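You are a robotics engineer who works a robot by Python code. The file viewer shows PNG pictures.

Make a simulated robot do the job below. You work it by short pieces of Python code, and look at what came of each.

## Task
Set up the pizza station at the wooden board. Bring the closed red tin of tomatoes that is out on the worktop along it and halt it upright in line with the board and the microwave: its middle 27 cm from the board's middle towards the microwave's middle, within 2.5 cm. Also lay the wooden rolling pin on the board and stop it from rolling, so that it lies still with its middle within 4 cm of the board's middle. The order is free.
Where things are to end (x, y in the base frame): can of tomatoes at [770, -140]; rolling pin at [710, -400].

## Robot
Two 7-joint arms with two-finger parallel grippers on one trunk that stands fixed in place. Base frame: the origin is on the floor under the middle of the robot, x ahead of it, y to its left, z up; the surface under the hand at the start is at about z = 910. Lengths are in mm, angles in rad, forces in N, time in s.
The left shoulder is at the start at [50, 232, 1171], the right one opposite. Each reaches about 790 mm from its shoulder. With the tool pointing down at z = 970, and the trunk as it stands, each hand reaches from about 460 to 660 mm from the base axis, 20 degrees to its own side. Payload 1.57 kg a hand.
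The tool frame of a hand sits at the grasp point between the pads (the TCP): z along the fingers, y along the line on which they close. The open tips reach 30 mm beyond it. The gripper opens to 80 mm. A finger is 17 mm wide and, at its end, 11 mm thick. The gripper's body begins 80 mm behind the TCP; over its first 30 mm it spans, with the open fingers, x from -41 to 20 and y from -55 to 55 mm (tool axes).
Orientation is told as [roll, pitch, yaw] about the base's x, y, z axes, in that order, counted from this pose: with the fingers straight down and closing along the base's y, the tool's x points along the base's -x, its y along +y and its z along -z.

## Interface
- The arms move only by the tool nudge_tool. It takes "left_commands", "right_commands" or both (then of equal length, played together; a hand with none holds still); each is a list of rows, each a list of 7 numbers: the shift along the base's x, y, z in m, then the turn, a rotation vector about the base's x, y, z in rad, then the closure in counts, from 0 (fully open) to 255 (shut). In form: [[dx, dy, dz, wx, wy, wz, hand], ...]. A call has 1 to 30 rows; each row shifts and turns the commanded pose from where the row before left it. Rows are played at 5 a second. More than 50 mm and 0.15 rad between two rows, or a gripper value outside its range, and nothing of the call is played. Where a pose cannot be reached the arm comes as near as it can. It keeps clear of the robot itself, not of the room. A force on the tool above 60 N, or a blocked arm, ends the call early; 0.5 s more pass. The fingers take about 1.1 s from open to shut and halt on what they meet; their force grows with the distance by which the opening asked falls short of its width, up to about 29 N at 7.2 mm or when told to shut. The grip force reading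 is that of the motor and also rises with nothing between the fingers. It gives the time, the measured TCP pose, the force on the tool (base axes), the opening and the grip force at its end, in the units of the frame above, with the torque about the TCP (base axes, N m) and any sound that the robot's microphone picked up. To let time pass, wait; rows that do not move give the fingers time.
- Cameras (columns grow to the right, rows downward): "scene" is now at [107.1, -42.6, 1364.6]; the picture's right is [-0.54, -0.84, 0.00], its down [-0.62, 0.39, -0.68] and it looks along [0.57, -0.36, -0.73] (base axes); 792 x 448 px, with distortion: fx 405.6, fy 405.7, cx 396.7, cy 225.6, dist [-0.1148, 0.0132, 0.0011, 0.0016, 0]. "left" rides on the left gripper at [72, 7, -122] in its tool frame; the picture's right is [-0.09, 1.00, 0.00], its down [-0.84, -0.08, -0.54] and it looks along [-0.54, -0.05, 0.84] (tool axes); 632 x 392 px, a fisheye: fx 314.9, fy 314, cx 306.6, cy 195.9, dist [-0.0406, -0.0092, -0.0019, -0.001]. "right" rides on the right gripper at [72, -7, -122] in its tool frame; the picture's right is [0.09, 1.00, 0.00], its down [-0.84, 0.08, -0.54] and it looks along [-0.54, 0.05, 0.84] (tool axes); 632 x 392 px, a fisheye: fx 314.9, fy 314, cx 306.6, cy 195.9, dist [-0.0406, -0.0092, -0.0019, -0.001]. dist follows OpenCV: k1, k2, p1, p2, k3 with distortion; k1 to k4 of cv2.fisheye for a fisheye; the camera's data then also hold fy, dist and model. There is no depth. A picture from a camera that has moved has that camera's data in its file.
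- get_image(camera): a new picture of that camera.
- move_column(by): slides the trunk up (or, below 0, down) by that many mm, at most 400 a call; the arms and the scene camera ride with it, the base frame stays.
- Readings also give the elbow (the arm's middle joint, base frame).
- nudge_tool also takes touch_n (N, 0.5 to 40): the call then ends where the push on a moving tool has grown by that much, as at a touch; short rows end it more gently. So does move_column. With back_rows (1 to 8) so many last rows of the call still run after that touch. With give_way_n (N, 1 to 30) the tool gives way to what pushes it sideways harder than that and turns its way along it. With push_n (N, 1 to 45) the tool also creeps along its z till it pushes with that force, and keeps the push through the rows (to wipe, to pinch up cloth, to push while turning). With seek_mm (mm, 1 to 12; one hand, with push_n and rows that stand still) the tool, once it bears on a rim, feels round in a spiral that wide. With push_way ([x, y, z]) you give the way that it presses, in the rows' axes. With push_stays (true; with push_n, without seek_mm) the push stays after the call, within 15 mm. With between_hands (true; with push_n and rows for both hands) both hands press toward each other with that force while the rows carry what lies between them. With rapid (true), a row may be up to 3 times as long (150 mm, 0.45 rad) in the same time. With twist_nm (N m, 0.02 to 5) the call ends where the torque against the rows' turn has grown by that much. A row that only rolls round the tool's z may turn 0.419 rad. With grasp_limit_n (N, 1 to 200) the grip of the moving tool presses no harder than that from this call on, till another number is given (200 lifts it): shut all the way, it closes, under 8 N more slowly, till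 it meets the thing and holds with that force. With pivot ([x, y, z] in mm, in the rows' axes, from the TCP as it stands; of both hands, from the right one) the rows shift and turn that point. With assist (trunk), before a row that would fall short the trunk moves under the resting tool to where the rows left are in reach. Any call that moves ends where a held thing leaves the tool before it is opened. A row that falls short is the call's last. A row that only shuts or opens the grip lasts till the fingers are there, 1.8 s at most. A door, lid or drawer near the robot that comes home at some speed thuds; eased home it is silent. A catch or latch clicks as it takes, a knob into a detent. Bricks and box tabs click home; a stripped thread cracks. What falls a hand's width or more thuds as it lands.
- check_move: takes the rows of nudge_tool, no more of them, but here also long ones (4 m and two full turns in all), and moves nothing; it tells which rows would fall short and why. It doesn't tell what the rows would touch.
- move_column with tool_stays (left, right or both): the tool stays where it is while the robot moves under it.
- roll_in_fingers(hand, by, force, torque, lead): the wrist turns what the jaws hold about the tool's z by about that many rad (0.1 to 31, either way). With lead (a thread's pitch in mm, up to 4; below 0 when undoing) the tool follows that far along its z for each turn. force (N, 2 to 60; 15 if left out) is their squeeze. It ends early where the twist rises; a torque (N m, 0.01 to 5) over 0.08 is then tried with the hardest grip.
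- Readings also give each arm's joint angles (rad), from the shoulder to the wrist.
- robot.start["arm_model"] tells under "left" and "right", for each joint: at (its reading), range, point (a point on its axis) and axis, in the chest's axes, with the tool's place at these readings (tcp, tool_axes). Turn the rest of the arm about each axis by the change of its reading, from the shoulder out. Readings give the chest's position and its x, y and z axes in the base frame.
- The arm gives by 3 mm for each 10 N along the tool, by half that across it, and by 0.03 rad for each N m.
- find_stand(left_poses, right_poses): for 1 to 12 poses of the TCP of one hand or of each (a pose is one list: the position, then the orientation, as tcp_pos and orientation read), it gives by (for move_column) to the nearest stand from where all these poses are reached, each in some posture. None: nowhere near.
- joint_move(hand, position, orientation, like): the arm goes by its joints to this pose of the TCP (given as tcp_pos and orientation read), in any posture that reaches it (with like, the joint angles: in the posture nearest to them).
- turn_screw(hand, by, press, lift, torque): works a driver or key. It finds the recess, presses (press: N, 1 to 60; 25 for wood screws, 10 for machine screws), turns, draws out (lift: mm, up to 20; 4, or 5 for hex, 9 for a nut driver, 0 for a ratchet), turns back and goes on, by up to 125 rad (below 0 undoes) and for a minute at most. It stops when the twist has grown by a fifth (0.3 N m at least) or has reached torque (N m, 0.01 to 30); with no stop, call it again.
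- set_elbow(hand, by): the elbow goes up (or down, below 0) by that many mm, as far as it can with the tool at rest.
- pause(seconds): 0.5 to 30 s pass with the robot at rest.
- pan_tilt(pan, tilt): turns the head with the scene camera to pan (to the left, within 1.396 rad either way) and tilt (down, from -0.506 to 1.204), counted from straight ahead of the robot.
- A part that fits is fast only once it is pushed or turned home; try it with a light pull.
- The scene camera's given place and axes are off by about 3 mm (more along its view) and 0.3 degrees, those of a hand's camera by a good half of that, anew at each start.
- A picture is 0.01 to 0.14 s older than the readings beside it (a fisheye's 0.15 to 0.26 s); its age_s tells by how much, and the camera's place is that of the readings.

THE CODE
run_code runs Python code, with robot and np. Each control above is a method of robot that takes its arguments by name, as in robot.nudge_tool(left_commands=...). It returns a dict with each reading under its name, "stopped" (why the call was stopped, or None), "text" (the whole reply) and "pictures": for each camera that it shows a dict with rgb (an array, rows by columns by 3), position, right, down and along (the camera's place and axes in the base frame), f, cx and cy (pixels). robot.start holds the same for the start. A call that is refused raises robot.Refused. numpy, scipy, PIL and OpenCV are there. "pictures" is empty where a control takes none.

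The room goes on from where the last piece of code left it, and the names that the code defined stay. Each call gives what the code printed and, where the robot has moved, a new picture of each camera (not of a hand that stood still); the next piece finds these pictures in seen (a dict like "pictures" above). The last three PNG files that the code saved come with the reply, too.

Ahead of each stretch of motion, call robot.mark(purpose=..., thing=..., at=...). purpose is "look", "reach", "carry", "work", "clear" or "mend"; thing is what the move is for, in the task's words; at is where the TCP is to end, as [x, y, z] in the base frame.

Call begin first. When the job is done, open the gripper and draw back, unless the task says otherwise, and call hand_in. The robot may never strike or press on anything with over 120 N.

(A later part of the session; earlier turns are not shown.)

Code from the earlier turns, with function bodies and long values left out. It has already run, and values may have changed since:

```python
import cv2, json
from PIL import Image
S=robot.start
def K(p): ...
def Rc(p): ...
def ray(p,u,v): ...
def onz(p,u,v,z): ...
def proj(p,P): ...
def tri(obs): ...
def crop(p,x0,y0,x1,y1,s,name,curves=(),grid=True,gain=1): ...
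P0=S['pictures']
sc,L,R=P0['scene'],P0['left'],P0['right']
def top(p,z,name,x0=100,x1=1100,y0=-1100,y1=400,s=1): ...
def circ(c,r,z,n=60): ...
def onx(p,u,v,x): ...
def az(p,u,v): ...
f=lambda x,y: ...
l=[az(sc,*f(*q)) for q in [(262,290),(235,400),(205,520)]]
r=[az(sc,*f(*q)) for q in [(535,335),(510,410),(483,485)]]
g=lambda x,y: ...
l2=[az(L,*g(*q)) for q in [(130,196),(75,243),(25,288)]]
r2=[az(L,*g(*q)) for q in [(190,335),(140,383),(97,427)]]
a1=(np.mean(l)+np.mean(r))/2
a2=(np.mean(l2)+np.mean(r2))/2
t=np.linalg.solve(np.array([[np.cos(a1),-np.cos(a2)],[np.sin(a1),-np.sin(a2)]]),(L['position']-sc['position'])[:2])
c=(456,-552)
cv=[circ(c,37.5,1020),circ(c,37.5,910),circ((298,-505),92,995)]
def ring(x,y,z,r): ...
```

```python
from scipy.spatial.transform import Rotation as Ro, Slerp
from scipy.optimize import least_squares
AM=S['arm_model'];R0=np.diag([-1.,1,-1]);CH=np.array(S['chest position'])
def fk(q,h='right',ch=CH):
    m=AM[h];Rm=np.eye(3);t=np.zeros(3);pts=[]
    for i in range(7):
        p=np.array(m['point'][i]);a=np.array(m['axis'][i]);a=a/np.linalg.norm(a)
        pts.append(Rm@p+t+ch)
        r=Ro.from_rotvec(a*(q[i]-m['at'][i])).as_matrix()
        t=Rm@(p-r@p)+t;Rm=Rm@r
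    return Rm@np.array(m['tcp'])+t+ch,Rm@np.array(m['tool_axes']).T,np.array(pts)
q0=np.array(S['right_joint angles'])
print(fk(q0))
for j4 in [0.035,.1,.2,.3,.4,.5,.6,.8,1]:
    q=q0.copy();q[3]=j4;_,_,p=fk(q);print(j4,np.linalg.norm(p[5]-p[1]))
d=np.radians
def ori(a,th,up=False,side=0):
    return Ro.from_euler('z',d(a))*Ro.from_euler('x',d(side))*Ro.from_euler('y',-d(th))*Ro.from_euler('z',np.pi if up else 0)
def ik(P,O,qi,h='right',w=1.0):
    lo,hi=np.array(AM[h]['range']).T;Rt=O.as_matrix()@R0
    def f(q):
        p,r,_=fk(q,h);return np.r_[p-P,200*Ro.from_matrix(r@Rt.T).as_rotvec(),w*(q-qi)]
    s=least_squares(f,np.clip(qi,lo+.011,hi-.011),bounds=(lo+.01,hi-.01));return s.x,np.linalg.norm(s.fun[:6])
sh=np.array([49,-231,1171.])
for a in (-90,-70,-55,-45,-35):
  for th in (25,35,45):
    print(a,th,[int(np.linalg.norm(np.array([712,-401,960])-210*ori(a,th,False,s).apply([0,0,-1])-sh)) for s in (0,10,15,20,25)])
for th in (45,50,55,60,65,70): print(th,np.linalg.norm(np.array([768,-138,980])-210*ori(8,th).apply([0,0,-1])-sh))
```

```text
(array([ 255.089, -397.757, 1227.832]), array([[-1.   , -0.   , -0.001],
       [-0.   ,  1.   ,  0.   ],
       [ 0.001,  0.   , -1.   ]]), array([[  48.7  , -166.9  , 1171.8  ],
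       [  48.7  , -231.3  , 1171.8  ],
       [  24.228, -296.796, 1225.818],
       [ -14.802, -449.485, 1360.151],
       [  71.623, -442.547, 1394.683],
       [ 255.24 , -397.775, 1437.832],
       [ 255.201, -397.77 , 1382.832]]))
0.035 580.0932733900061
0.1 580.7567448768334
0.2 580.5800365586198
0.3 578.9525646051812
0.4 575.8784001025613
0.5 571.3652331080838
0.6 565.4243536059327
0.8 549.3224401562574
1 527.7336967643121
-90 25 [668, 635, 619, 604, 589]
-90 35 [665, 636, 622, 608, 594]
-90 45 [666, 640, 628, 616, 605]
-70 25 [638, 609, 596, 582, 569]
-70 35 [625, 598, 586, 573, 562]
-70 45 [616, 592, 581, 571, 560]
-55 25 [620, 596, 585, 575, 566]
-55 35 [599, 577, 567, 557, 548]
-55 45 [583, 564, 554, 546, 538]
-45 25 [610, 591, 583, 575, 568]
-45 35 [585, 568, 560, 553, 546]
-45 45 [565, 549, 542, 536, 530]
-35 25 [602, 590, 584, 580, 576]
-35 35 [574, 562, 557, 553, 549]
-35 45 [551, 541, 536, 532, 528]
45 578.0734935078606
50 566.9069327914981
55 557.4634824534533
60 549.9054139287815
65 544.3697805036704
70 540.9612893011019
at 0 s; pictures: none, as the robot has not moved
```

```python
def sim(wps,q,n=15,verb=True):
    P,Rm,_=fk(q);O=Ro.from_matrix(Rm@R0.T);out=[]
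    for nm,P1,O1 in wps:
        P1=np.array(P1,float);sl=Slerp([0,1],Ro.concatenate([O,O1]));em=0;dq=0
        for t in np.linspace(0,1,n+1)[1:]:
            qn,e=ik(P+(P1-P)*t,sl(t),q);em=max(em,e);dq=max(dq,abs(qn-q).max());q=qn;out.append(q)
        pts=fk(q)[2]
        if verb: print(nm,np.round(q,2),'err %.1f dq %.2f'%(em,dq),'elb',np.round(pts[3]),'wr',np.round(pts[5]))
        P,O=P1,O1
    return out
for up in (False,True):
    print('camera up',up)
    sim([('prepin',(482,-215,1030),ori(-90,45,up)),('pin',(482,-232,945),ori(-90,45,up)),('lift',(490,-240,1000),ori(-90,45,up)),('over',(708,-396,1000),ori(-45,45,up)),('place',(708,-396,962),ori(-45,45,up)),
     ('back',(660,-350,1060),ori(-45,45,up)),('precan',(445,-470,1040),ori(-80,55,up)),('can',(457,-555,980),ori(-80,55,up)),('c1',(480,-400,980),ori(-60,55,up)),('c2',(480,-230,980),ori(0,55,up)),('c3',(560,-140,980),ori(15,55,up)),('goal',(768,-138,980),ori(8,55,up))],q0)
```

```text
camera up False
prepin [-1.14  2.56  1.16  1.79  1.5  -1.8   2.61] err 67.5 dq 0.29 elb [ 284. -379. 1271.] wr [ 429. -140. 1213.]
pin [-1.14  2.56  0.92  1.83  1.46 -1.54  2.68] err 76.7 dq 0.02 elb [ 285. -381. 1266.] wr [ 426. -164. 1145.]
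lift [-1.14  2.56  1.05  1.77  1.47 -1.71  2.59] err 75.5 dq 0.01 elb [ 285. -380. 1269.] wr [ 440. -155. 1184.]
over [-1.14  2.56  0.67  1.18  1.3  -0.79  1.56] err 58.3 dq 0.08 elb [ 285. -384. 1262.] wr [ 544. -321. 1159.]
place [-1.14  2.56  0.57  1.24  1.27 -0.7   1.66] err 63.2 dq 0.01 elb [ 284. -385. 1261.] wr [ 533. -328. 1132.]
back [-1.14  2.56  0.94  1.27  1.21 -1.16  1.55] err 59.0 dq 0.03 elb [ 285. -381. 1267.] wr [ 536. -258. 1210.]
precan [-0.95  2.19  0.72  1.88  1.04 -1.75  2.22] err 8.8 dq 0.06 elb [ 205. -463. 1266.] wr [ 415. -301. 1160.]
can [-1.06  2.09  0.63  1.69  0.88 -1.5   2.14] err 0.0 dq 0.02 elb [ 193. -481. 1234.] wr [ 427. -386. 1100.]
c1 [-1.11  2.31  0.72  1.97  0.86 -1.56  2.28] err 0.0 dq 0.03 elb [ 242. -440. 1252.] wr [ 394. -251. 1100.]
c2 [-1.02  2.26  0.62  2.32  0.34 -1.04  1.96] err 0.0 dq 0.05 elb [ 224. -451. 1261.] wr [ 308. -230. 1100.]
c3 [-1.12  2.54  0.74  1.96  0.41 -0.71  1.88] err 0.0 dq 0.03 elb [ 281. -386. 1268.] wr [ 394. -184. 1100.]
goal [-1.14  2.56  0.77  1.46  0.83 -0.28  1.45] err 123.4 dq 0.06 elb [ 285. -383. 1264.] wr [ 505. -248. 1142.]
camera up True
prepin [-1.14  2.56  1.16  1.79  1.5  -1.8  -0.53] err 67.6 dq 0.21 elb [ 284. -379. 1271.] wr [ 429. -140. 1213.]
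pin [-1.14  2.56  0.92  1.83  1.46 -1.54 -0.47] err 76.7 dq 0.02 elb [ 285. -381. 1266.] wr [ 426. -164. 1145.]
lift [-1.14  2.56  1.05  1.77  1.47 -1.71 -0.55] err 75.5 dq 0.01 elb [ 285. -380. 1269.] wr [ 440. -155. 1184.]
over [-1.14  2.56  0.67  1.18  1.3  -0.8  -1.58] err 58.3 dq 0.08 elb [ 285. -384. 1262.] wr [ 544. -321. 1159.]
place [-1.14  2.56  0.57  1.24  1.27 -0.7  -1.48] err 63.2 dq 0.01 elb [ 284. -385. 1261.] wr [ 533. -328. 1132.]
back [-1.14  2.56  0.94  1.27  1.21 -1.16 -1.59] err 59.0 dq 0.03 elb [ 285. -381. 1267.] wr [ 536. -258. 1210.]
precan [-0.95  2.19  0.72  1.89  1.04 -1.75 -0.92] err 8.8 dq 0.06 elb [ 205. -463. 1266.] wr [ 415. -301. 1160.]
can [-1.06  2.09  0.63  1.69  0.88 -1.5  -1.  ] err 0.0 dq 0.02 elb [ 193. -481. 1234.] wr [ 427. -386. 1100.]
c1 [-1.11  2.31  0.72  1.97  0.86 -1.56 -0.86] err 0.0 dq 0.03 elb [ 242. -440. 1252.] wr [ 394. -251. 1100.]
c2 [-1.02  2.26  0.62  2.32  0.34 -1.04 -1.18] err 0.0 dq 0.05 elb [ 224. -451. 1261.] wr [ 308. -230. 1100.]
c3 [-1.12  2.54  0.74  1.96  0.41 -0.71 -1.26] err 0.0 dq 0.03 elb [ 281. -386. 1268.] wr [ 394. -185. 1100.]
goal [-1.14  2.56  0.77  1.46  0.83 -0.28 -1.69] err 123.4 dq 0.06 elb [ 285. -383. 1264.] wr [ 505. -248. 1142.]
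at 0 s; pictures: none, as the robot has not moved
```

```python
def cur(r,h='right'): return np.array(r[h+'_tcp_pos'],float),Ro.from_euler('xyz',r[h+'_orientation'])
def longrows(P,O,wps,g=0):
    rows=[]
    for nm,P1,O1 in wps:
        P1=np.array(P1,float);rows.append([*((P1-P)/1000),*(O1*O.inv()).as_rotvec(),g]);P,O=P1,O1
    return [[float(x) for x in r] for r in rows]
def route(up):
    return [('prepin',(482,-215,1030),ori(-90,45,up)),('pin',(482,-232,945),ori(-90,45,up)),('lift',(490,-240,1000),ori(-90,45,up)),('over',(708,-396,1000),ori(-45,45,up)),('place',(708,-396,962),ori(-45,45,up)),
     ('back',(660,-350,1060),ori(-45,45,up)),('precan',(445,-470,1040),ori(-80,55,up)),('can',(457,-555,980),ori(-80,55,up)),('c1',(480,-400,980),ori(-60,55,up)),('c2',(480,-230,980),ori(0,55,up)),('c3',(560,-140,980),ori(15,55,up)),('goal',(768,-138,980),ori(8,55,up))]
for up in (False,True):
    rr=longrows(*cur(S),route(up))
    print(up,robot.check_move(right_commands=rr)['text'])
    ll=[[-.05,.3,0,0,0,0,0]]+[[0]*7]*(len(rr)-1)
    print(up,'left away',robot.check_move(right_commands=rr,left_commands=ll)['text'])
rng=np.random.default_rng(0);lo,hi=np.array(AM['right']['range']).T
def sols(P,O,N=40):
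    o=[]
    for i in range(N):
        q,e=ik(np.array(P,float),O,rng.uniform(lo,hi),w=.3)
        if e<1:o.append(q)
    return sorted(o,key=lambda q:fk(q)[2][3][2])
for i in (1,4,7,11):
    nm,P,O=route(True)[i];print(nm)
    for q in sols(P,O)[::3]: print('  ',np.round(q,2),np.round(fk(q)[2][3]))
```

```text
False right hand would fall short: row 1, 2, 3, 4, 5, 6, 12 (row 1: the arm would meet the other arm; short by 103.0 mm and 0.506 rad; another posture of the arm reaches the last pose; with assist the robot looks for a place from which the rows are in reach)
False left away right hand would fall short: row 1, 2, 3, 4, 5, 6, 12 (row 1: joint 1, 2, 6 at its end (1 is at the shoulder); short by 70.0 mm and 0.332 rad; another posture of the arm reaches the last pose; with assist the robot looks for a place from which the rows are in reach)
True right hand would fall short: row 1, 2, 3, 4, 5, 6, 12 (row 1: joint 2, 6 at its end (1 is at the shoulder); short by 95.0 mm and 0.471 rad; another posture of the arm reaches the last pose; with assist the robot looks for a place from which the rows are in reach)
True left away right hand would fall short: row 1, 2, 3, 4, 5, 6, 12 (row 1: joint 2, 6 at its end (1 is at the shoulder); short by 95.0 mm and 0.471 rad; another posture of the arm reaches the last pose; with assist the robot looks for a place from which the rows are in reach)
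pin
   [ 1.57  0.35 -1.84  1.43 -1.91  2.    2.6 ] [ 332. -315. 1167.]
   [ 1.57  0.35 -1.84  1.43  1.23 -2.   -0.54] [ 332. -315. 1167.]
place
   [1.13 0.08 0.09 0.66 2.61 1.18 0.71] [ 323. -258. 1066.]
   [ 1.14  0.19 -0.23  0.66 -0.26 -1.22 -2.33] [ 320. -282. 1069.]
   [ 1.19 -0.07  0.58  0.66  2.18  1.06  0.57] [ 328. -221. 1077.]
   [ 1.32 -0.19  1.11  0.66  1.71  0.9   0.49] [ 334. -194. 1107.]
   [ 1.37 -0.21  1.29  0.66  1.54  0.84  0.49] [ 336. -189. 1119.]
   [ 1.42  0.43 -1.44  0.66  0.71 -1.14 -1.94] [ 322. -336. 1133.]
   [ 1.43  0.43 -1.47  0.66  0.73 -1.13 -1.93] [ 322. -336. 1135.]
   [ 1.6  -0.19  2.01  0.66  0.77  0.63  0.63] [ 341. -193. 1171.]
   [ 1.68  0.35 -2.33  0.66  1.41 -0.9  -1.78] [ 330. -319. 1190.]
can
   [ 0.49  0.38  0.18  1.69 -0.59 -1.72 -2.28] [ 194. -344.  941.]
   [ 1.08 -0.39  1.18  1.69  1.75  0.86  0.31] [ 299. -136. 1047.]
   [ 0.76  1.09 -0.73  1.69  0.27 -1.84 -1.52] [ 161. -486. 1074.]
   [ 0.95  1.16 -1.01  1.69 -2.75  1.81  1.73] [ 163. -495. 1103.]
   [ 1.54  1.2  -1.77  1.69 -2.51  1.69  1.94] [ 173. -499. 1164.]
   [ 1.78  1.17 -2.07  1.69  0.72 -1.63 -1.13] [ 179. -496. 1189.]
   [ 1.7  -0.39  1.98  1.69 -2.08 -0.27 -2.66] [ 327. -138. 1201.]
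   [ 1.88 -0.29  2.22  1.69  0.07  0.15  1.32] [ 325. -163. 1249.]
   [ 1.95 -0.23  2.31  1.69  2.62 -0.17 -1.3 ] [ 323. -178. 1266.]
   [ 2.11 -0.05  2.56  1.69  1.86 -0.37 -0.73] [ 311. -227. 1308.]
goal
   [ 1.1  -0.21  0.21  0.7  -0.16 -0.83  2.99] [ 315. -175. 1058.]
   [ 1.12  0.01 -0.39  0.7   0.24 -0.82 -2.99] [ 322. -225. 1060.]
   [ 1.13  0.03 -0.47  0.7  -2.85  0.82  0.19] [ 323. -231. 1063.]
   [ 1.13  0.03 -0.47  0.7  -2.85  0.82  0.19] [ 323. -231. 1063.]
   [ 1.26  0.17 -1.01  0.7  -2.51  0.73  0.43] [ 331. -264. 1092.]
   [ 1.44  0.22 -1.56  0.7   0.98 -0.59 -2.49] [ 338. -276. 1134.]
   [ 1.67 -0.39  2.29  0.7  -1.45 -0.38  2.27] [ 327. -133. 1186.]
   [ 1.73  0.07 -2.56  0.7  -1.35  0.26  0.79] [ 342. -240. 1202.]
at 0 s; pictures: scene
```

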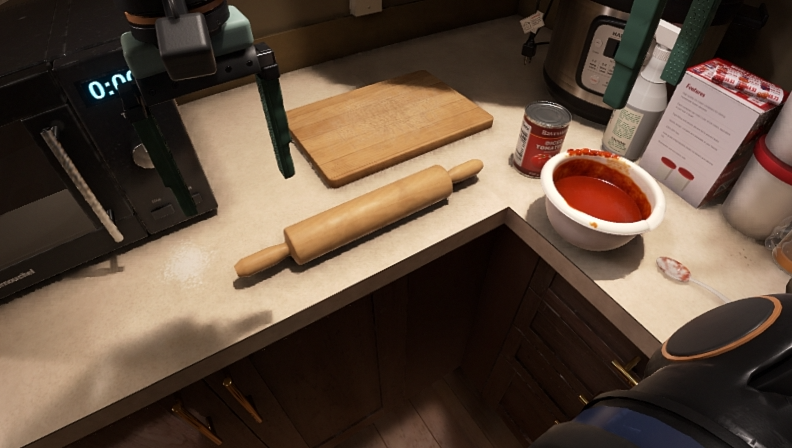

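```python
def ikz(P,O,qi,j3):
    Rt=O.as_matrix()@R0
    def f(q):
        p,r,_=fk(q);return np.r_[p-P,200*Ro.from_matrix(r@Rt.T).as_rotvec(),100*(q[2]-j3)]
    s=least_squares(f,qi);return s.x
qn=np.array([1.4,.4,-1.5,1.4,.9,-1.8,2.])
for th,sd in [(30,10),(35,0),(35,10),(38,8),(40,0),(40,10),(45,10)]:
    print(th,sd,'place',[int(np.linalg.norm(np.array([705,-394,964])-210*ori(a,th,False,sd).apply([0,0,-1])-sh)) for a in (-55,-50,-45,-40,-35)])
    for z in (948,1020):
        print('   z',z,[np.round(ikz(np.array([482,-230,z]),ori(-90,th,False,sd),qn,j3)[[5,6]],2) for j3 in (-.8,-1.2,-1.6,-2,-2.4)])
Ppre=np.array([474,-215,1020.])
for up in (False,True):
  for j3 in (-1.6,-2.0,-2.3):
    qi=qn.copy(); qi[6]=-.5 if up else 2.5
    q1=ikz(Ppre,ori(-90,35,up,8),qi,j3);print(up,np.round(q1,2))
    for t in np.linspace(0,1,9):
        p,r,pts=fk(q0+(q1-q0)*t);print('    ',np.round(p),np.round(r[:,2],2),'elb',np.round(pts[3]),'wr',np.round(pts[5]))
```

```text
30 10 place [578, 574, 571, 568, 567]
   z 948 [array([-2.28,  2.19]), array([-2.12,  2.51]), array([-1.9 ,  2.68]), array([-1.64,  2.77]), array([-1.33,  2.8 ])]
   z 1020 [array([-2.42,  2.19]), array([-2.21,  2.51]), array([-1.97,  2.65]), array([-1.71,  2.7 ]), array([-1.39,  2.68])]
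35 0 place [591, 583, 577, 571, 566]
   z 948 [array([-2.37,  2.04]), array([-2.23,  2.38]), array([-2.01,  2.55]), array([-1.76,  2.62]), array([-1.46,  2.6 ])]
   z 1020 [array([-2.5 ,  2.02]), array([-2.33,  2.37]), array([-2.09,  2.52]), array([-1.83,  2.56]), array([-1.54,  2.51])]
35 10 place [569, 564, 559, 556, 554]
   z 948 [array([-2.32,  2.12]), array([-2.19,  2.48]), array([-1.98,  2.69]), array([-1.72,  2.79]), array([-1.4 ,  2.82])]
   z 1020 [array([-2.46,  2.1 ]), array([-2.28,  2.48]), array([-2.05,  2.66]), array([-1.78,  2.73]), array([-1.45,  2.71])]
38 8 place [568, 562, 556, 552, 549]
   z 948 [array([-2.35,  2.06]), array([-2.23,  2.45]), array([-2.03,  2.66]), array([-1.77,  2.77]), array([-1.45,  2.79])]
   z 1020 [array([-2.49,  2.03]), array([-2.33,  2.44]), array([-2.1 ,  2.63]), array([-1.83,  2.7 ]), array([-1.51,  2.68])]
40 0 place [582, 574, 566, 559, 554]
   z 948 [array([-2.4 ,  1.97]), array([-2.28,  2.34]), array([-2.08,  2.54]), array([-1.83,  2.63]), array([-1.53,  2.63])]
   z 1020 [array([-2.53,  1.92]), array([-2.39,  2.33]), array([-2.16,  2.51]), array([-1.89,  2.57]), array([-1.6 ,  2.53])]
40 10 place [561, 555, 549, 545, 542]
   z 948 [array([-2.35,  2.05]), array([-2.25,  2.45]), array([-2.05,  2.68]), array([-1.79,  2.81]), array([-1.47,  2.84])]
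   z 1020 [array([-2.49,  2.01]), array([-2.35,  2.45]), array([-2.12,  2.66]), array([-1.85,  2.74]), array([-1.52,  2.74])]
45 10 place [555, 548, 541, 536, 532]
   z 948 [array([-2.36,  1.98]), array([-2.31,  2.41]), array([-2.12,  2.67]), array([-1.87,  2.82]), array([-1.55,  2.86])]
   z 1020 [array([-2.5 ,  1.91]), array([-2.41,  2.4 ]), array([-2.19,  2.65]), array([-1.92,  2.75]), array([-1.59,  2.76])]
False [ 1.64  0.48 -1.6   1.64  1.24 -2.07  2.68]
     [ 255. -398. 1228.] [-0.  0. -1.] elb [ -15. -449. 1360.] wr [ 255. -398. 1438.]
     [ 259. -440. 1180.] [-0.    0.12 -0.99] elb [ -11. -491. 1299.] wr [ 259. -465. 1388.]
     [ 276. -453. 1121.] [-0.04  0.22 -0.98] elb [  14. -517. 1239.] wr [ 285. -498. 1326.]
     [ 305. -439. 1065.] [-0.11  0.25 -0.96] elb [  57. -526. 1187.] wr [ 329. -492. 1267.]
     [ 340. -404. 1021.] [-0.19  0.22 -0.96] elb [ 113. -518. 1150.] wr [ 381. -450. 1222.]
     [ 377. -357.  994.] [-0.24  0.1  -0.97] elb [ 175. -495. 1132.] wr [ 428. -377. 1197.]
     [ 412. -307.  985.] [-0.22 -0.1  -0.97] elb [ 235. -457. 1135.] wr [ 458. -286. 1189.]
     [ 444. -259.  994.] [-0.1  -0.34 -0.93] elb [ 285. -407. 1156.] wr [ 465. -187. 1190.]
     [ 474. -215. 1020.] [ 0.11 -0.57 -0.81] elb [ 319. -348. 1190.] wr [ 450.  -95. 1190.]
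False [ 1.94  0.41 -2.    1.64  1.53 -1.79  2.74]
     [ 255. -398. 1228.] [-0.  0. -1.] elb [ -15. -449. 1360.] wr [ 255. -398. 1438.]
     [ 262. -435. 1176.] [ 0.02  0.18 -0.98] elb [ -14. -492. 1295.] wr [ 257. -473. 1382.]
     [ 285. -437. 1114.] [-0.    0.32 -0.95] elb [  13. -518. 1231.] wr [ 286. -505. 1313.]
     [ 319. -407. 1059.] [-0.08  0.39 -0.92] elb [  62. -526. 1181.] wr [ 336. -489. 1251.]
     [ 356. -357. 1019.] [-0.18  0.37 -0.91] elb [ 125. -516. 1152.] wr [ 393. -433. 1211.]
     [ 387. -301.  995.] [-0.24  0.23 -0.94] elb [ 192. -488. 1149.] wr [ 437. -349. 1193.]
     [ 413. -254.  986.] [-0.22  0.   -0.97] elb [ 250. -447. 1171.] wr [ 460. -254. 1190.]
     [ 441. -225.  992.] [-0.1  -0.29 -0.95] elb [ 292. -394. 1212.] wr [ 461. -165. 1192.]
     [ 474. -215. 1020.] [ 0.11 -0.57 -0.81] elb [ 310. -333. 1264.] wr [ 450.  -95. 1190.]
False [ 2.15  0.28 -2.3   1.64  1.74 -1.55  2.72]
     [ 255. -398. 1228.] [-0.  0. -1.] elb [ -15. -449. 1360.] wr [ 255. -398. 1438.]
     [ 266. -429. 1171.] [ 0.04  0.24 -0.97] elb [ -15. -495. 1289.] wr [ 257. -479. 1375.]
     [ 296. -419. 1107.] [ 0.02  0.42 -0.91] elb [  17. -520. 1222.] wr [ 292. -506. 1298.]
     [ 335. -373. 1054.] [-0.07  0.51 -0.86] elb [  74. -525. 1173.] wr [ 349. -479. 1235.]
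     [ 370. -306. 1019.] [-0.18  0.48 -0.86] elb [ 145. -510. 1152.] wr [ 408. -407. 1199.]
     [ 392. -242.  996.] [-0.26  0.33 -0.91] elb [ 214. -475. 1163.] wr [ 447. -312. 1187.]
     [ 410. -201.  984.] [-0.24  0.07 -0.97] elb [ 268. -426. 1201.] wr [ 461. -216. 1187.]
     [ 435. -193.  985.] [-0.11 -0.25 -0.96] elb [ 297. -366. 1257.] wr [ 457. -140. 1187.]
     [ 474. -215. 1020.] [ 0.11 -0.57 -0.81] elb [ 296. -299. 1317.] wr [ 450.  -95. 1190.]
True [ 1.64  0.48 -1.6   1.64  1.24 -2.07 -0.46]
     [ 255. -398. 1228.] [-0.  0. -1.] elb [ -15. -449. 1360.] wr [ 255. -398. 1438.]
     [ 259. -440. 1180.] [-0.    0.12 -0.99] elb [ -11. -491. 1299.] wr [ 259. -465. 1388.]
     [ 276. -453. 1121.] [-0.04  0.22 -0.98] elb [  14. -517. 1239.] wr [ 285. -498. 1326.]
     [ 305. -439. 1065.] [-0.11  0.25 -0.96] elb [  57. -526. 1187.] wr [ 329. -492. 1267.]
     [ 340. -404. 1021.] [-0.19  0.22 -0.96] elb [ 113. -518. 1150.] wr [ 381. -450. 1222.]
     [ 377. -357.  994.] [-0.24  0.1  -0.97] elb [ 175. -495. 1132.] wr [ 428. -377. 1197.]
     [ 412. -307.  985.] [-0.22 -0.1  -0.97] elb [ 235. -457. 1135.] wr [ 458. -286. 1189.]
     [ 444. -259.  994.] [-0.1  -0.34 -0.93] elb [ 285. -407. 1156.] wr [ 465. -187. 1190.]
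     [ 474. -215. 1020.] [ 0.11 -0.57 -0.81] elb [ 319. -348. 1190.] wr [ 450.  -95. 1190.]
True [ 1.94  0.41 -2.    1.64  1.53 -1.79 -0.41]
     [ 255. -398. 1228.] [-0.  0. -1.] elb [ -15. -449. 1360.] wr [ 255. -398. 1438.]
     [ 262. -435. 1176.] [ 0.02  0.18 -0.98] elb [ -14. -492. 1295.] wr [ 257. -473. 1382.]
     [ 285. -437. 1114.] [-0.    0.32 -0.95] elb [  13. -518. 1231.] wr [ 286. -504. 1313.]
     [ 319. -407. 1059.] [-0.08  0.39 -0.92] elb [  62. -526. 1181.] wr [ 336. -489. 1251.]
     [ 356. -357. 1019.] [-0.18  0.37 -0.91] elb [ 125. -516. 1152.] wr [ 393. -433. 1211.]
     [ 387. -301.  995.] [-0.24  0.23 -0.94] elb [ 192. -488. 1149.] wr [ 437. -349. 1193.]
     [ 413. -254.  986.] [-0.22  0.   -0.97] elb [ 251. -447. 1171.] wr [ 460. -254. 1190.]
     [ 441. -225.  992.] [-0.1  -0.29 -0.95] elb [ 292. -394. 1212.] wr [ 461. -165. 1192.]
     [ 474. -215. 1020.] [ 0.11 -0.57 -0.81] elb [ 310. -333. 1264.] wr [ 450.  -95. 1190.]
True [ 2.15  0.28 -2.3   1.64  1.74 -1.55 -0.42]
     [ 255. -398. 1228.] [-0.  0. -1.] elb [ -15. -449. 1360.] wr [ 255. -398. 1438.]
     [ 266. -429. 1171.] [ 0.04  0.24 -0.97] elb [ -15. -495. 1289.] wr [ 257. -479. 1375.]
     [ 296. -419. 1107.] [ 0.02  0.42 -0.91] elb [  17. -520. 1222.] wr [ 292. -506. 1298.]
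     [ 335. -373. 1054.] [-0.07  0.51 -0.86] elb [  74. -525. 1173.] wr [ 349. -479. 1235.]
     [ 370. -306. 1019.] [-0.18  0.48 -0.86] elb [ 145. -510. 1152.] wr [ 408. -407. 1199.]
     [ 392. -242.  996.] [-0.26  0.33 -0.91] elb [ 214. -475. 1163.] wr [ 447. -312. 1187.]
     [ 410. -201.  984.] [-0.24  0.07 -0.97] elb [ 268. -426. 1201.] wr [ 461. -216. 1187.]
     [ 435. -193.  985.] [-0.11 -0.25 -0.96] elb [ 297. -366. 1257.] wr [ 457. -140. 1187.]
     [ 474. -215. 1020.] [ 0.11 -0.57 -0.81] elb [ 296. -299. 1317.] wr [ 450.  -95. 1190.]
at 0 s; pictures: none, as the robot has not moved
```

```python
from scipy.interpolate import PchipInterpolator, CubicSpline
from scipy.spatial.transform import RotationSpline
def path(P,O,wps,g0,step=35,rstep=.11,ramp=3,n=None,kind='pchip'):
    """wps: (pos, ori, closure). Smooth curve, eased in and out. Returns rows, poses."""
    Ps=np.array([P]+[w[0] for w in wps],float);Os=Ro.concatenate([O]+[w[1] for w in wps]);gs=[g0]+[w[2] for w in wps]
    seg=[max(np.linalg.norm(Ps[i+1]-Ps[i])/step,(Os[i+1]*Os[i].inv()).magnitude()/rstep,1e-3) for i in range(len(wps))]
    s=np.r_[0,np.cumsum(seg)]
    fp=PchipInterpolator(s,Ps) if kind=='pchip' else CubicSpline(s,Ps,bc_type='natural')
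    fo=PchipInterpolator(s,(Os*O.inv()).as_rotvec())
    n=n or int(np.ceil(s[-1]+ramp))
    v=np.array([min(1,(i+1)/(ramp+1),(n-i)/(ramp+1)) for i in range(n)]);t=np.cumsum(v)/v.sum()*s[-1];t[-1]=s[-1]
    rows=[];poses=[];p,o=Ps[0],O
    for ti in t:
        p1=fp(ti);o1=Ro.from_rotvec(fo(ti))*O
        rows.append([float(x) for x in [*((p1-p)/1000),*(o1*o.inv()).as_rotvec(),round(np.interp(ti,s,gs))]]);p,o=p1,o1;poses.append((p,o))
    return rows,poses
def show(r,h='right'):
    print('stopped',r['stopped'],'t',r['time_s']);print({k:v for k,v in r.items() if k.startswith(h) or k in('chest position','sound')})
    ex=[l for l in r['text'].split('\n') if not l.startswith(('left_','right_','time_s','trunk travel','chest','head'))]
    if ex: print(ex)
PJ=np.array([450,-295,1125.]);OJ=ori(-80,18,False,6)
qJ=ikz(PJ,OJ,np.array([1.9,.5,-2,1.6,1.5,-1.7,2.5]),-2.1);print(qJ,OJ.as_euler('xyz'))
for t in np.linspace(0,1,9):
    p,r,pts=fk(q0+(qJ-q0)*t);print('    ',np.round(p),np.round(r[:,2],2),'elb',np.round(pts[3]),'wr',np.round(pts[5]))
```

```text
[ 2.355  0.799 -2.1    1.763  1.779 -1.66   2.216] [ 0.11  -0.312 -1.43 ]
     [ 255. -398. 1228.] [-0.  0. -1.] elb [ -15. -449. 1360.] wr [ 255. -398. 1438.]
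     [ 255. -432. 1190.] [ 0.07  0.17 -0.98] elb [ -28. -485. 1301.] wr [ 240. -468. 1397.]
     [ 273. -437. 1146.] [ 0.1   0.32 -0.94] elb [ -15. -510. 1243.] wr [ 253. -504. 1344.]
     [ 306. -417. 1108.] [ 0.08  0.41 -0.91] elb [  22. -524. 1200.] wr [ 289. -504. 1299.]
     [ 343. -379. 1085.] [ 0.03  0.43 -0.9 ] elb [  73. -525. 1178.] wr [ 336. -471. 1274.]
     [ 377. -337. 1076.] [-0.01  0.37 -0.93] elb [ 128. -516. 1182.] wr [ 379. -414. 1271.]
     [ 405. -302. 1078.] [-0.01  0.21 -0.98] elb [ 174. -495. 1211.] wr [ 408. -347. 1283.]
     [ 429. -287. 1093.] [ 0.05 -0.01 -1.  ] elb [ 204. -466. 1259.] wr [ 419. -284. 1303.]
     [ 450. -295. 1125.] [ 0.15 -0.29 -0.95] elb [ 210. -430. 1318.] wr [ 418. -235. 1324.]
at 0 s; pictures: none, as the robot has not moved
```

```python
robot.mark(purpose='reach',thing='rolling pin',at=[480,-227,950])
r=robot.joint_move(hand='right',position=PJ.tolist(),orientation=OJ.as_euler('xyz').tolist(),like=qJ.tolist());show(r)
Og=ori(-90,38,False,8);Op=ori(-52,38,False,8)
rt=[('prepin',(476,-212,1015),Og),('pin',(480,-227,950),Og),('lift',(490,-235,1000),Og),('over',(704,-392,1000),Op),('place',(704,-392,966),Op),
     ('back',(660,-350,1060),Op),('precan',(435,-470,1040),ori(-75,55)),('can',(457,-555,978),ori(-75,55)),('c1',(475,-400,978),ori(-55,55)),('c2',(485,-230,978),ori(0,55)),('c3',(570,-140,978),ori(12,55)),('goal',(768,-138,978),ori(8,55))]
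rr=longrows(*cur(r),rt);ll=[[0,.19,0,0,0,0,0]]+[[0]*7]*(len(rr)-1)
print(robot.check_move(right_commands=rr,left_commands=ll)['text'])
```

```text
stopped None t 4.1
{'right_tcp_pos': [449.9, -293.9, 1124.7], 'right_orientation': [0.11, -0.31, -1.427], 'right_force': [-0.4, -0.1, -0.3], 'right_wrist_torque': [0.02, 0.02, 0.01], 'right_finger_gap': 79.8, 'right_grip_force': 0.0, 'right_joint angles': [2.311, 0.819, -2.033, 1.768, 1.754, -1.7, 2.227], 'right_elbow': [214.5, -433.8, 1308.2], 'chest position': [-1.3, 0.8, 1171.4]}
every row is in reach
at 4 s; pictures: scene, right
```

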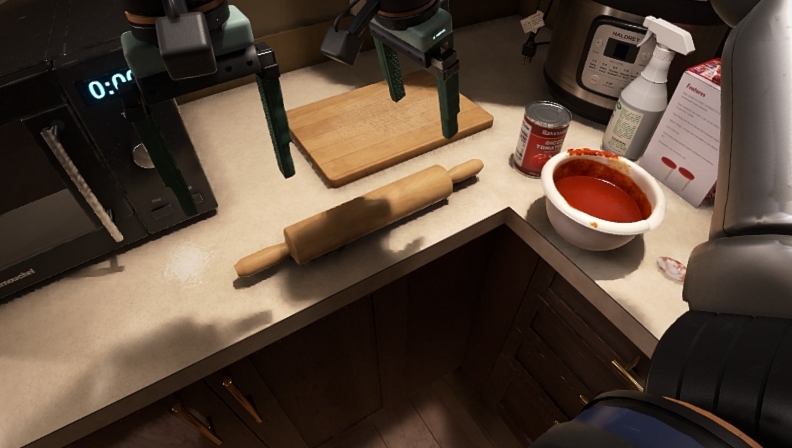

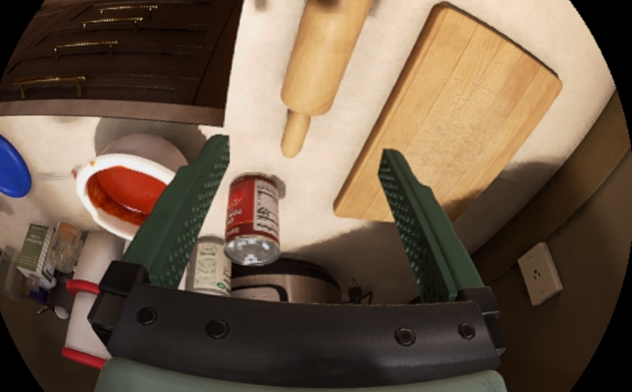

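```python
R1=robot.get_image(camera='right')['pictures']['right'];s1=seen['scene']
brd=np.array([[592,-221,926],[592,-581,926],[841,-581,926],[841,-221,926],[592,-221,926.]])
def dense(c,n=15): return np.vstack([np.linspace(c[i],c[i+1],n) for i in range(len(c)-1)])
cv=[circ((457,-555),37.5,1019),circ((457,-555),37.5,910),dense(brd)]+[ring(483,y,937.5,27.5) for y in (-239,-300,-366)]+[np.array([[483,-450,937.5]])]
crop(R1,180,0,580,290,4,'a.png',cv)
crop(s1,300,0,500,160,6,'b.png',[np.array([r['right_tcp_pos']]),np.array([R1['position']])],gain=1.8)
```

```text
at 4 s; pictures: a.png, b.png
```

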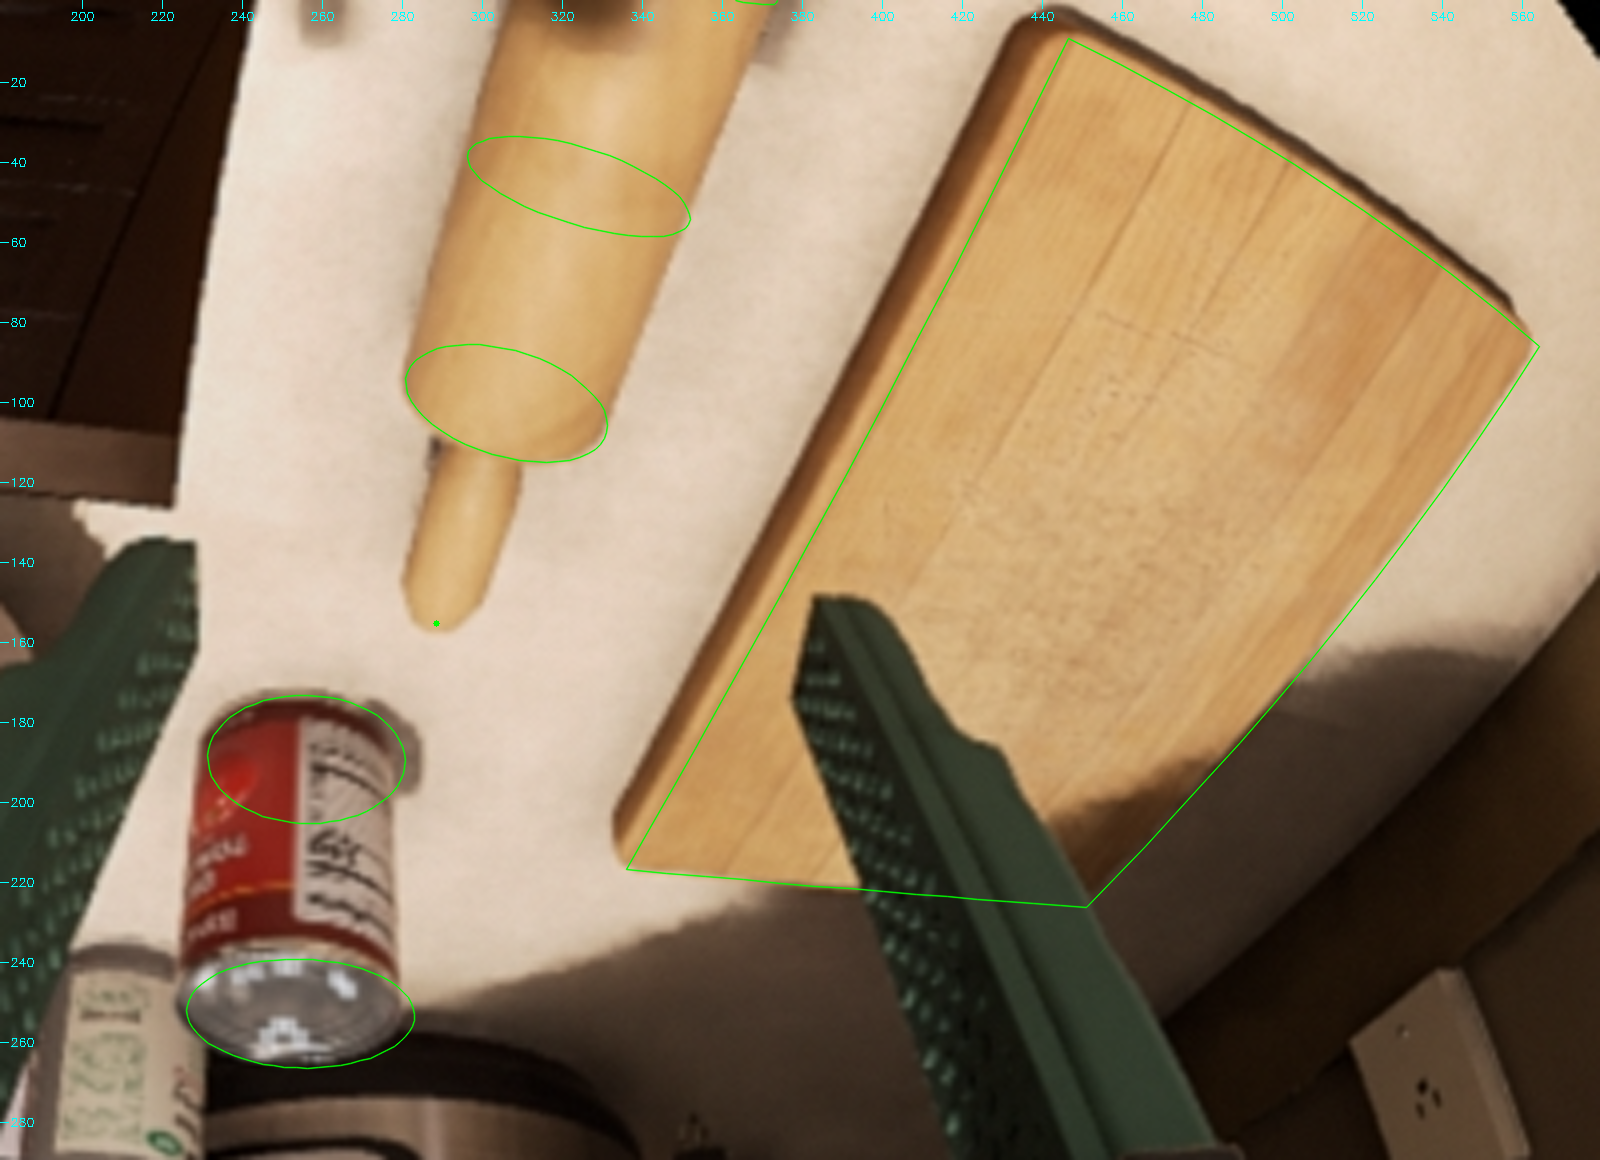

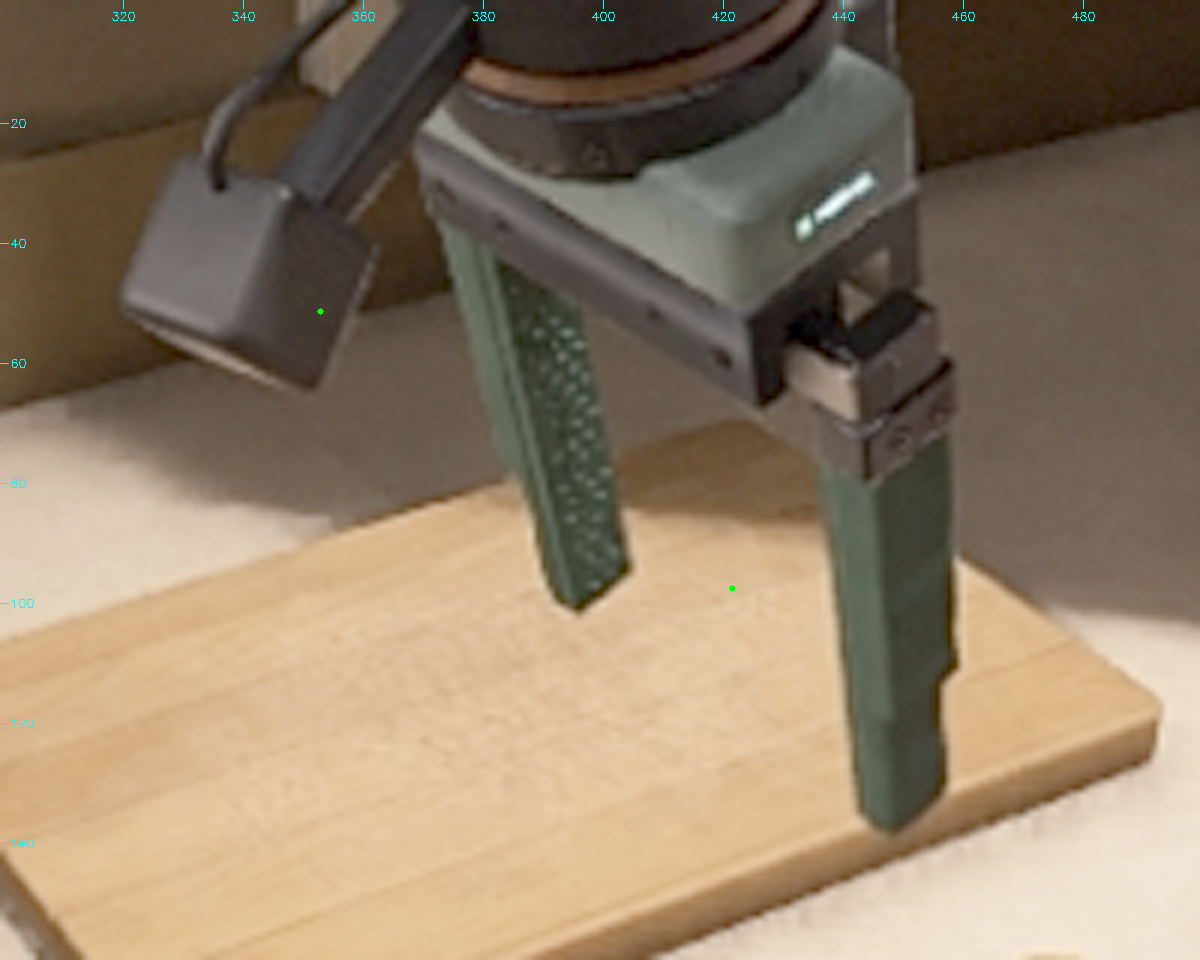

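```python
pinC=np.array([482.5,-238,937.5]);zt=Og.apply([0,0,-1]);Pg=pinC-16*zt;print(Pg)
rows,poses=path(PJ,OJ,[(Pg+[-8,6,65],Og,0),(Pg,Og,0)],0,step=24,ramp=4)
lrows,_=path(*cur(r,'left'),[(cur(r,'left')[0]+[0,180,0],cur(r,'left')[1],0)],0,step=36,ramp=2)
lrows+= [[0.]*7]*(len(rows)-len(lrows))
c=robot.check_move(right_commands=rows,left_commands=lrows)['text'];print(len(rows),c)
if 'every row' in c:
    robot.mark(purpose='reach',thing='rolling pin',at=Pg.tolist())
    r=robot.nudge_tool(right_commands=rows,left_commands=lrows);show(r)
```

```text
[ 480.745 -228.149  949.985]
13 every row is in reach
stopped None t 7.0
{'right_tcp_pos': [480.0, -228.2, 948.4], 'right_orientation': [0.178, -0.658, -1.677], 'right_force': [-1.0, -1.1, -0.3], 'right_wrist_torque': [0.02, 0.01, 0.02], 'right_finger_gap': 79.8, 'right_grip_force': 0.0, 'right_joint angles': [1.899, 0.319, -2.227, 1.599, 1.515, -1.602, 2.801], 'right_elbow': [321.7, -307.5, 1251.5], "right joints allow a turn about the tool's z of": [0.175, -5.76], 'chest position': [-1.2, 0.7, 1171.8]}
["left joints allow a turn about the tool's z of: [1.047, -5.411]", "right joints allow a turn about the tool's z of: [0.175, -5.76]"]
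at 7 s; pictures: scene, right, left
```

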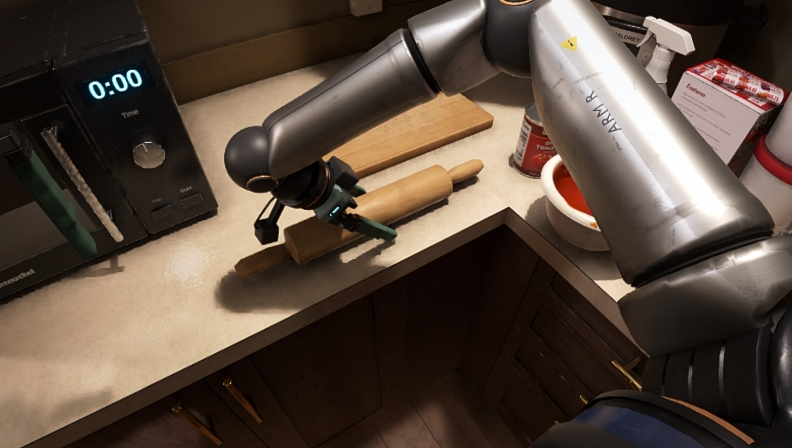

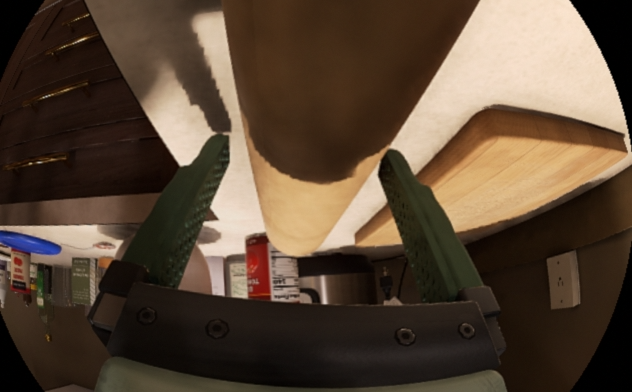

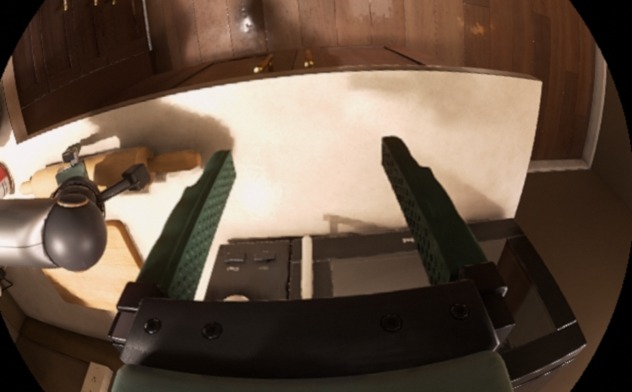

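```python
r=robot.nudge_tool(right_commands=[[0,0,0,0,0,0,255]]);show(r)
Pgrip,Ogrip=cur(r)
print((Ogrip*Og.inv()).as_rotvec())
```

```text
stopped None t 8.2
{'right_tcp_pos': [480.0, -227.7, 948.5], 'right_orientation': [0.18, -0.66, -1.679], 'right_force': [-0.3, 0.2, 0.3], 'right_mean force': [0.2, -0.12, 0.28], 'right_wrist_torque': [-0.08, 0.02, -0.03], 'right_finger_gap': 55.3, 'right_grip_force': 28.7, 'right_joint angles': [1.897, 0.319, -2.227, 1.599, 1.513, -1.602, 2.801], 'right_elbow': [321.7, -307.5, 1251.5], "right joints allow a turn about the tool's z of": [0.175, -5.76], 'chest position': [-1.3, 0.8, 1171.8]}
["right joints allow a turn about the tool's z of: [0.175, -5.76]"]
[-0.005 -0.002  0.002]
at 8 s; pictures: scene, right
```

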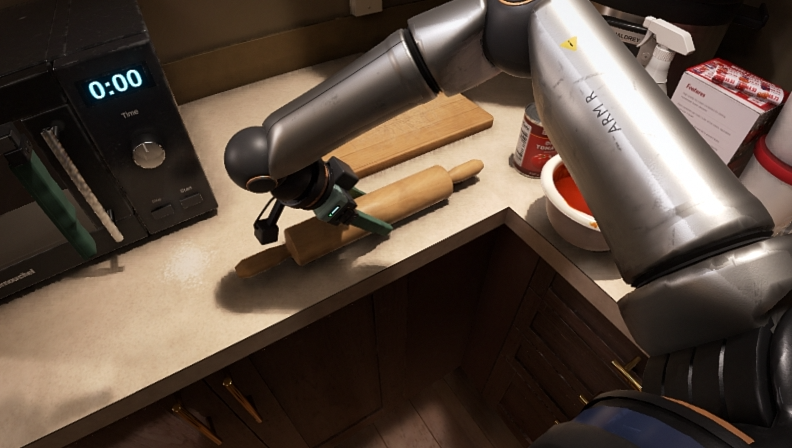

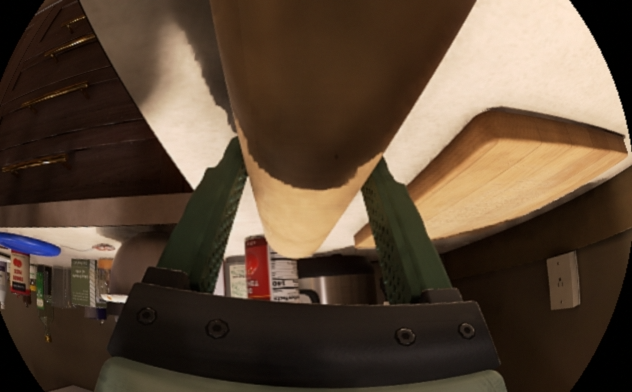

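```python
Pp=np.array([711,-400,937.5+19])-16*Op.apply([0,0,-1]);print(Pp)
Ph=Pp+[0,0,14]
wp=[(Pg+[6,-3,40],Og,255),(Pg+[70,-45,62],ori(-78,38,False,8),255),(Pp+[-30,-22,40],ori(-55,38,False,8),255),(Ph,Op,255)]
rows,poses=path(Pg,Og,wp,255,step=24,ramp=4)
c=robot.check_move(right_commands=rows)['text'];print(len(rows),c)
if 'every row' in c:
    robot.mark(purpose='carry',thing='rolling pin',at=Pp.tolist())
    r=robot.nudge_tool(right_commands=rows);show(r);print((cur(r)[1]*Op.inv()).as_rotvec())
```

```text
[ 703.553 -393.318  968.985]
19 every row is in reach
stopped None t 13.2
{'right_tcp_pos': [703.7, -393.0, 983.6], 'right_orientation': [0.179, -0.657, -1.015], 'right_force': [-0.2, 0.3, -3.9], 'right_wrist_torque': [0.03, 0.02, 0.0], 'right_finger_gap': 55.3, 'right_grip_force': 28.8, 'right_joint angles': [1.665, 0.429, -2.011, 0.663, 1.33, -1.033, 1.36], 'right_elbow': [323.8, -335.3, 1189.0], "right joints allow a turn about the tool's z of": [1.571, -4.363], 'chest position': [-0.8, 0.5, 1172.3]}
["right joints allow a turn about the tool's z of: [1.571, -4.363]"]
[-0.    -0.002  0.002]
at 13 s; pictures: scene, right
```

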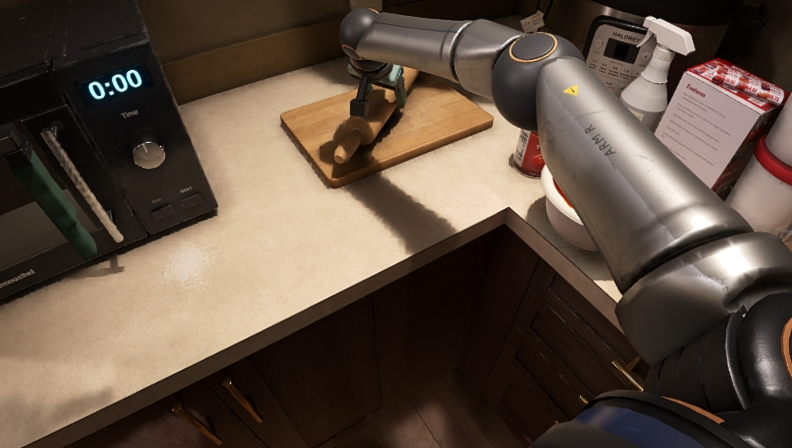

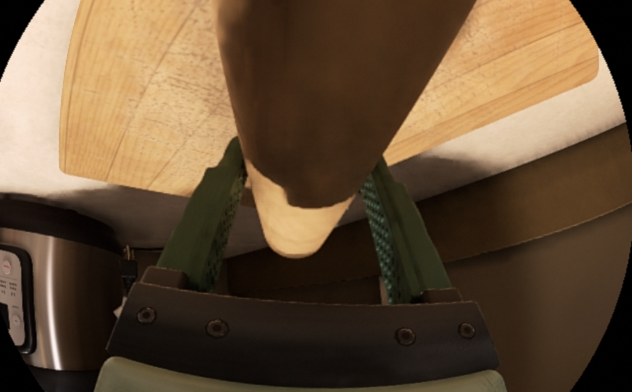

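```python
r=robot.nudge_tool(right_commands=[[0,0,-x/1000,0,0,0,255] for x in (4,4,3,2,1,1,1,1,1,1,1,1)],touch_n=2.5);show(r);print((cur(r)[1]*Op.inv()).as_rotvec())
```

```text
stopped stopped in row 6 (right hand): the force on the tool changed by as much as was asked; the commanded pose now lies on the row's line, as far along as the tool got t 14.9
{'right_tcp_pos': [704.7, -393.4, 971.3], 'right_orientation': [0.179, -0.661, -1.016], 'right_force': [-0.4, 0.0, -2.1], 'right_wrist_torque': [-0.11, -0.1, -0.04], 'right_finger_gap': 55.3, 'right_grip_force': 28.9, 'right_joint angles': [1.641, 0.424, -2.007, 0.654, 1.314, -1.014, 1.372], 'right_elbow': [329.8, -337.7, 1184.7], "right joints allow a turn about the tool's z of": [1.571, -4.363], 'chest position': [-1.0, 0.6, 1172.3]}
["right joints allow a turn about the tool's z of: [1.571, -4.363]", "stopped in row 6 (right hand): the force on the tool changed by as much as was asked; the commanded pose now lies on the row's line, as far along as the tool got"]
[-0.004 -0.005  0.001]
at 15 s; pictures: scene, right
```

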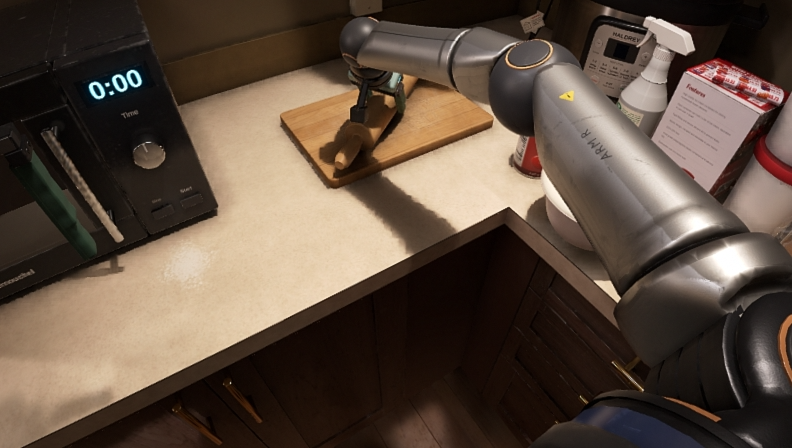

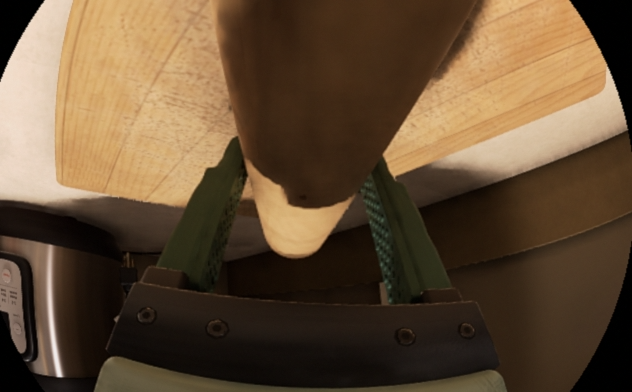

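```python
r=robot.nudge_tool(right_commands=[[0,0,-.0008,0,0,0,255],[0,0,-.0007,0,0,0,255]]);show(r);print((cur(r)[1]*Op.inv()).as_rotvec())
```

```text
stopped None t 15.3
{'right_tcp_pos': [704.7, -393.4, 971.3], 'right_orientation': [0.18, -0.661, -1.017], 'right_force': [0.8, -1.0, -1.1], 'right_wrist_torque': [0.03, -0.03, 0.02], 'right_finger_gap': 55.3, 'right_grip_force': 28.4, 'right_joint angles': [1.641, 0.426, -2.007, 0.654, 1.314, -1.014, 1.374], 'right_elbow': [329.8, -337.7, 1184.7], "right joints allow a turn about the tool's z of": [1.571, -4.363], 'chest position': [-1.0, 0.6, 1172.3]}
["right joints allow a turn about the tool's z of: [1.571, -4.363]"]
[-0.003 -0.005  0.001]
at 15 s; pictures: scene
```

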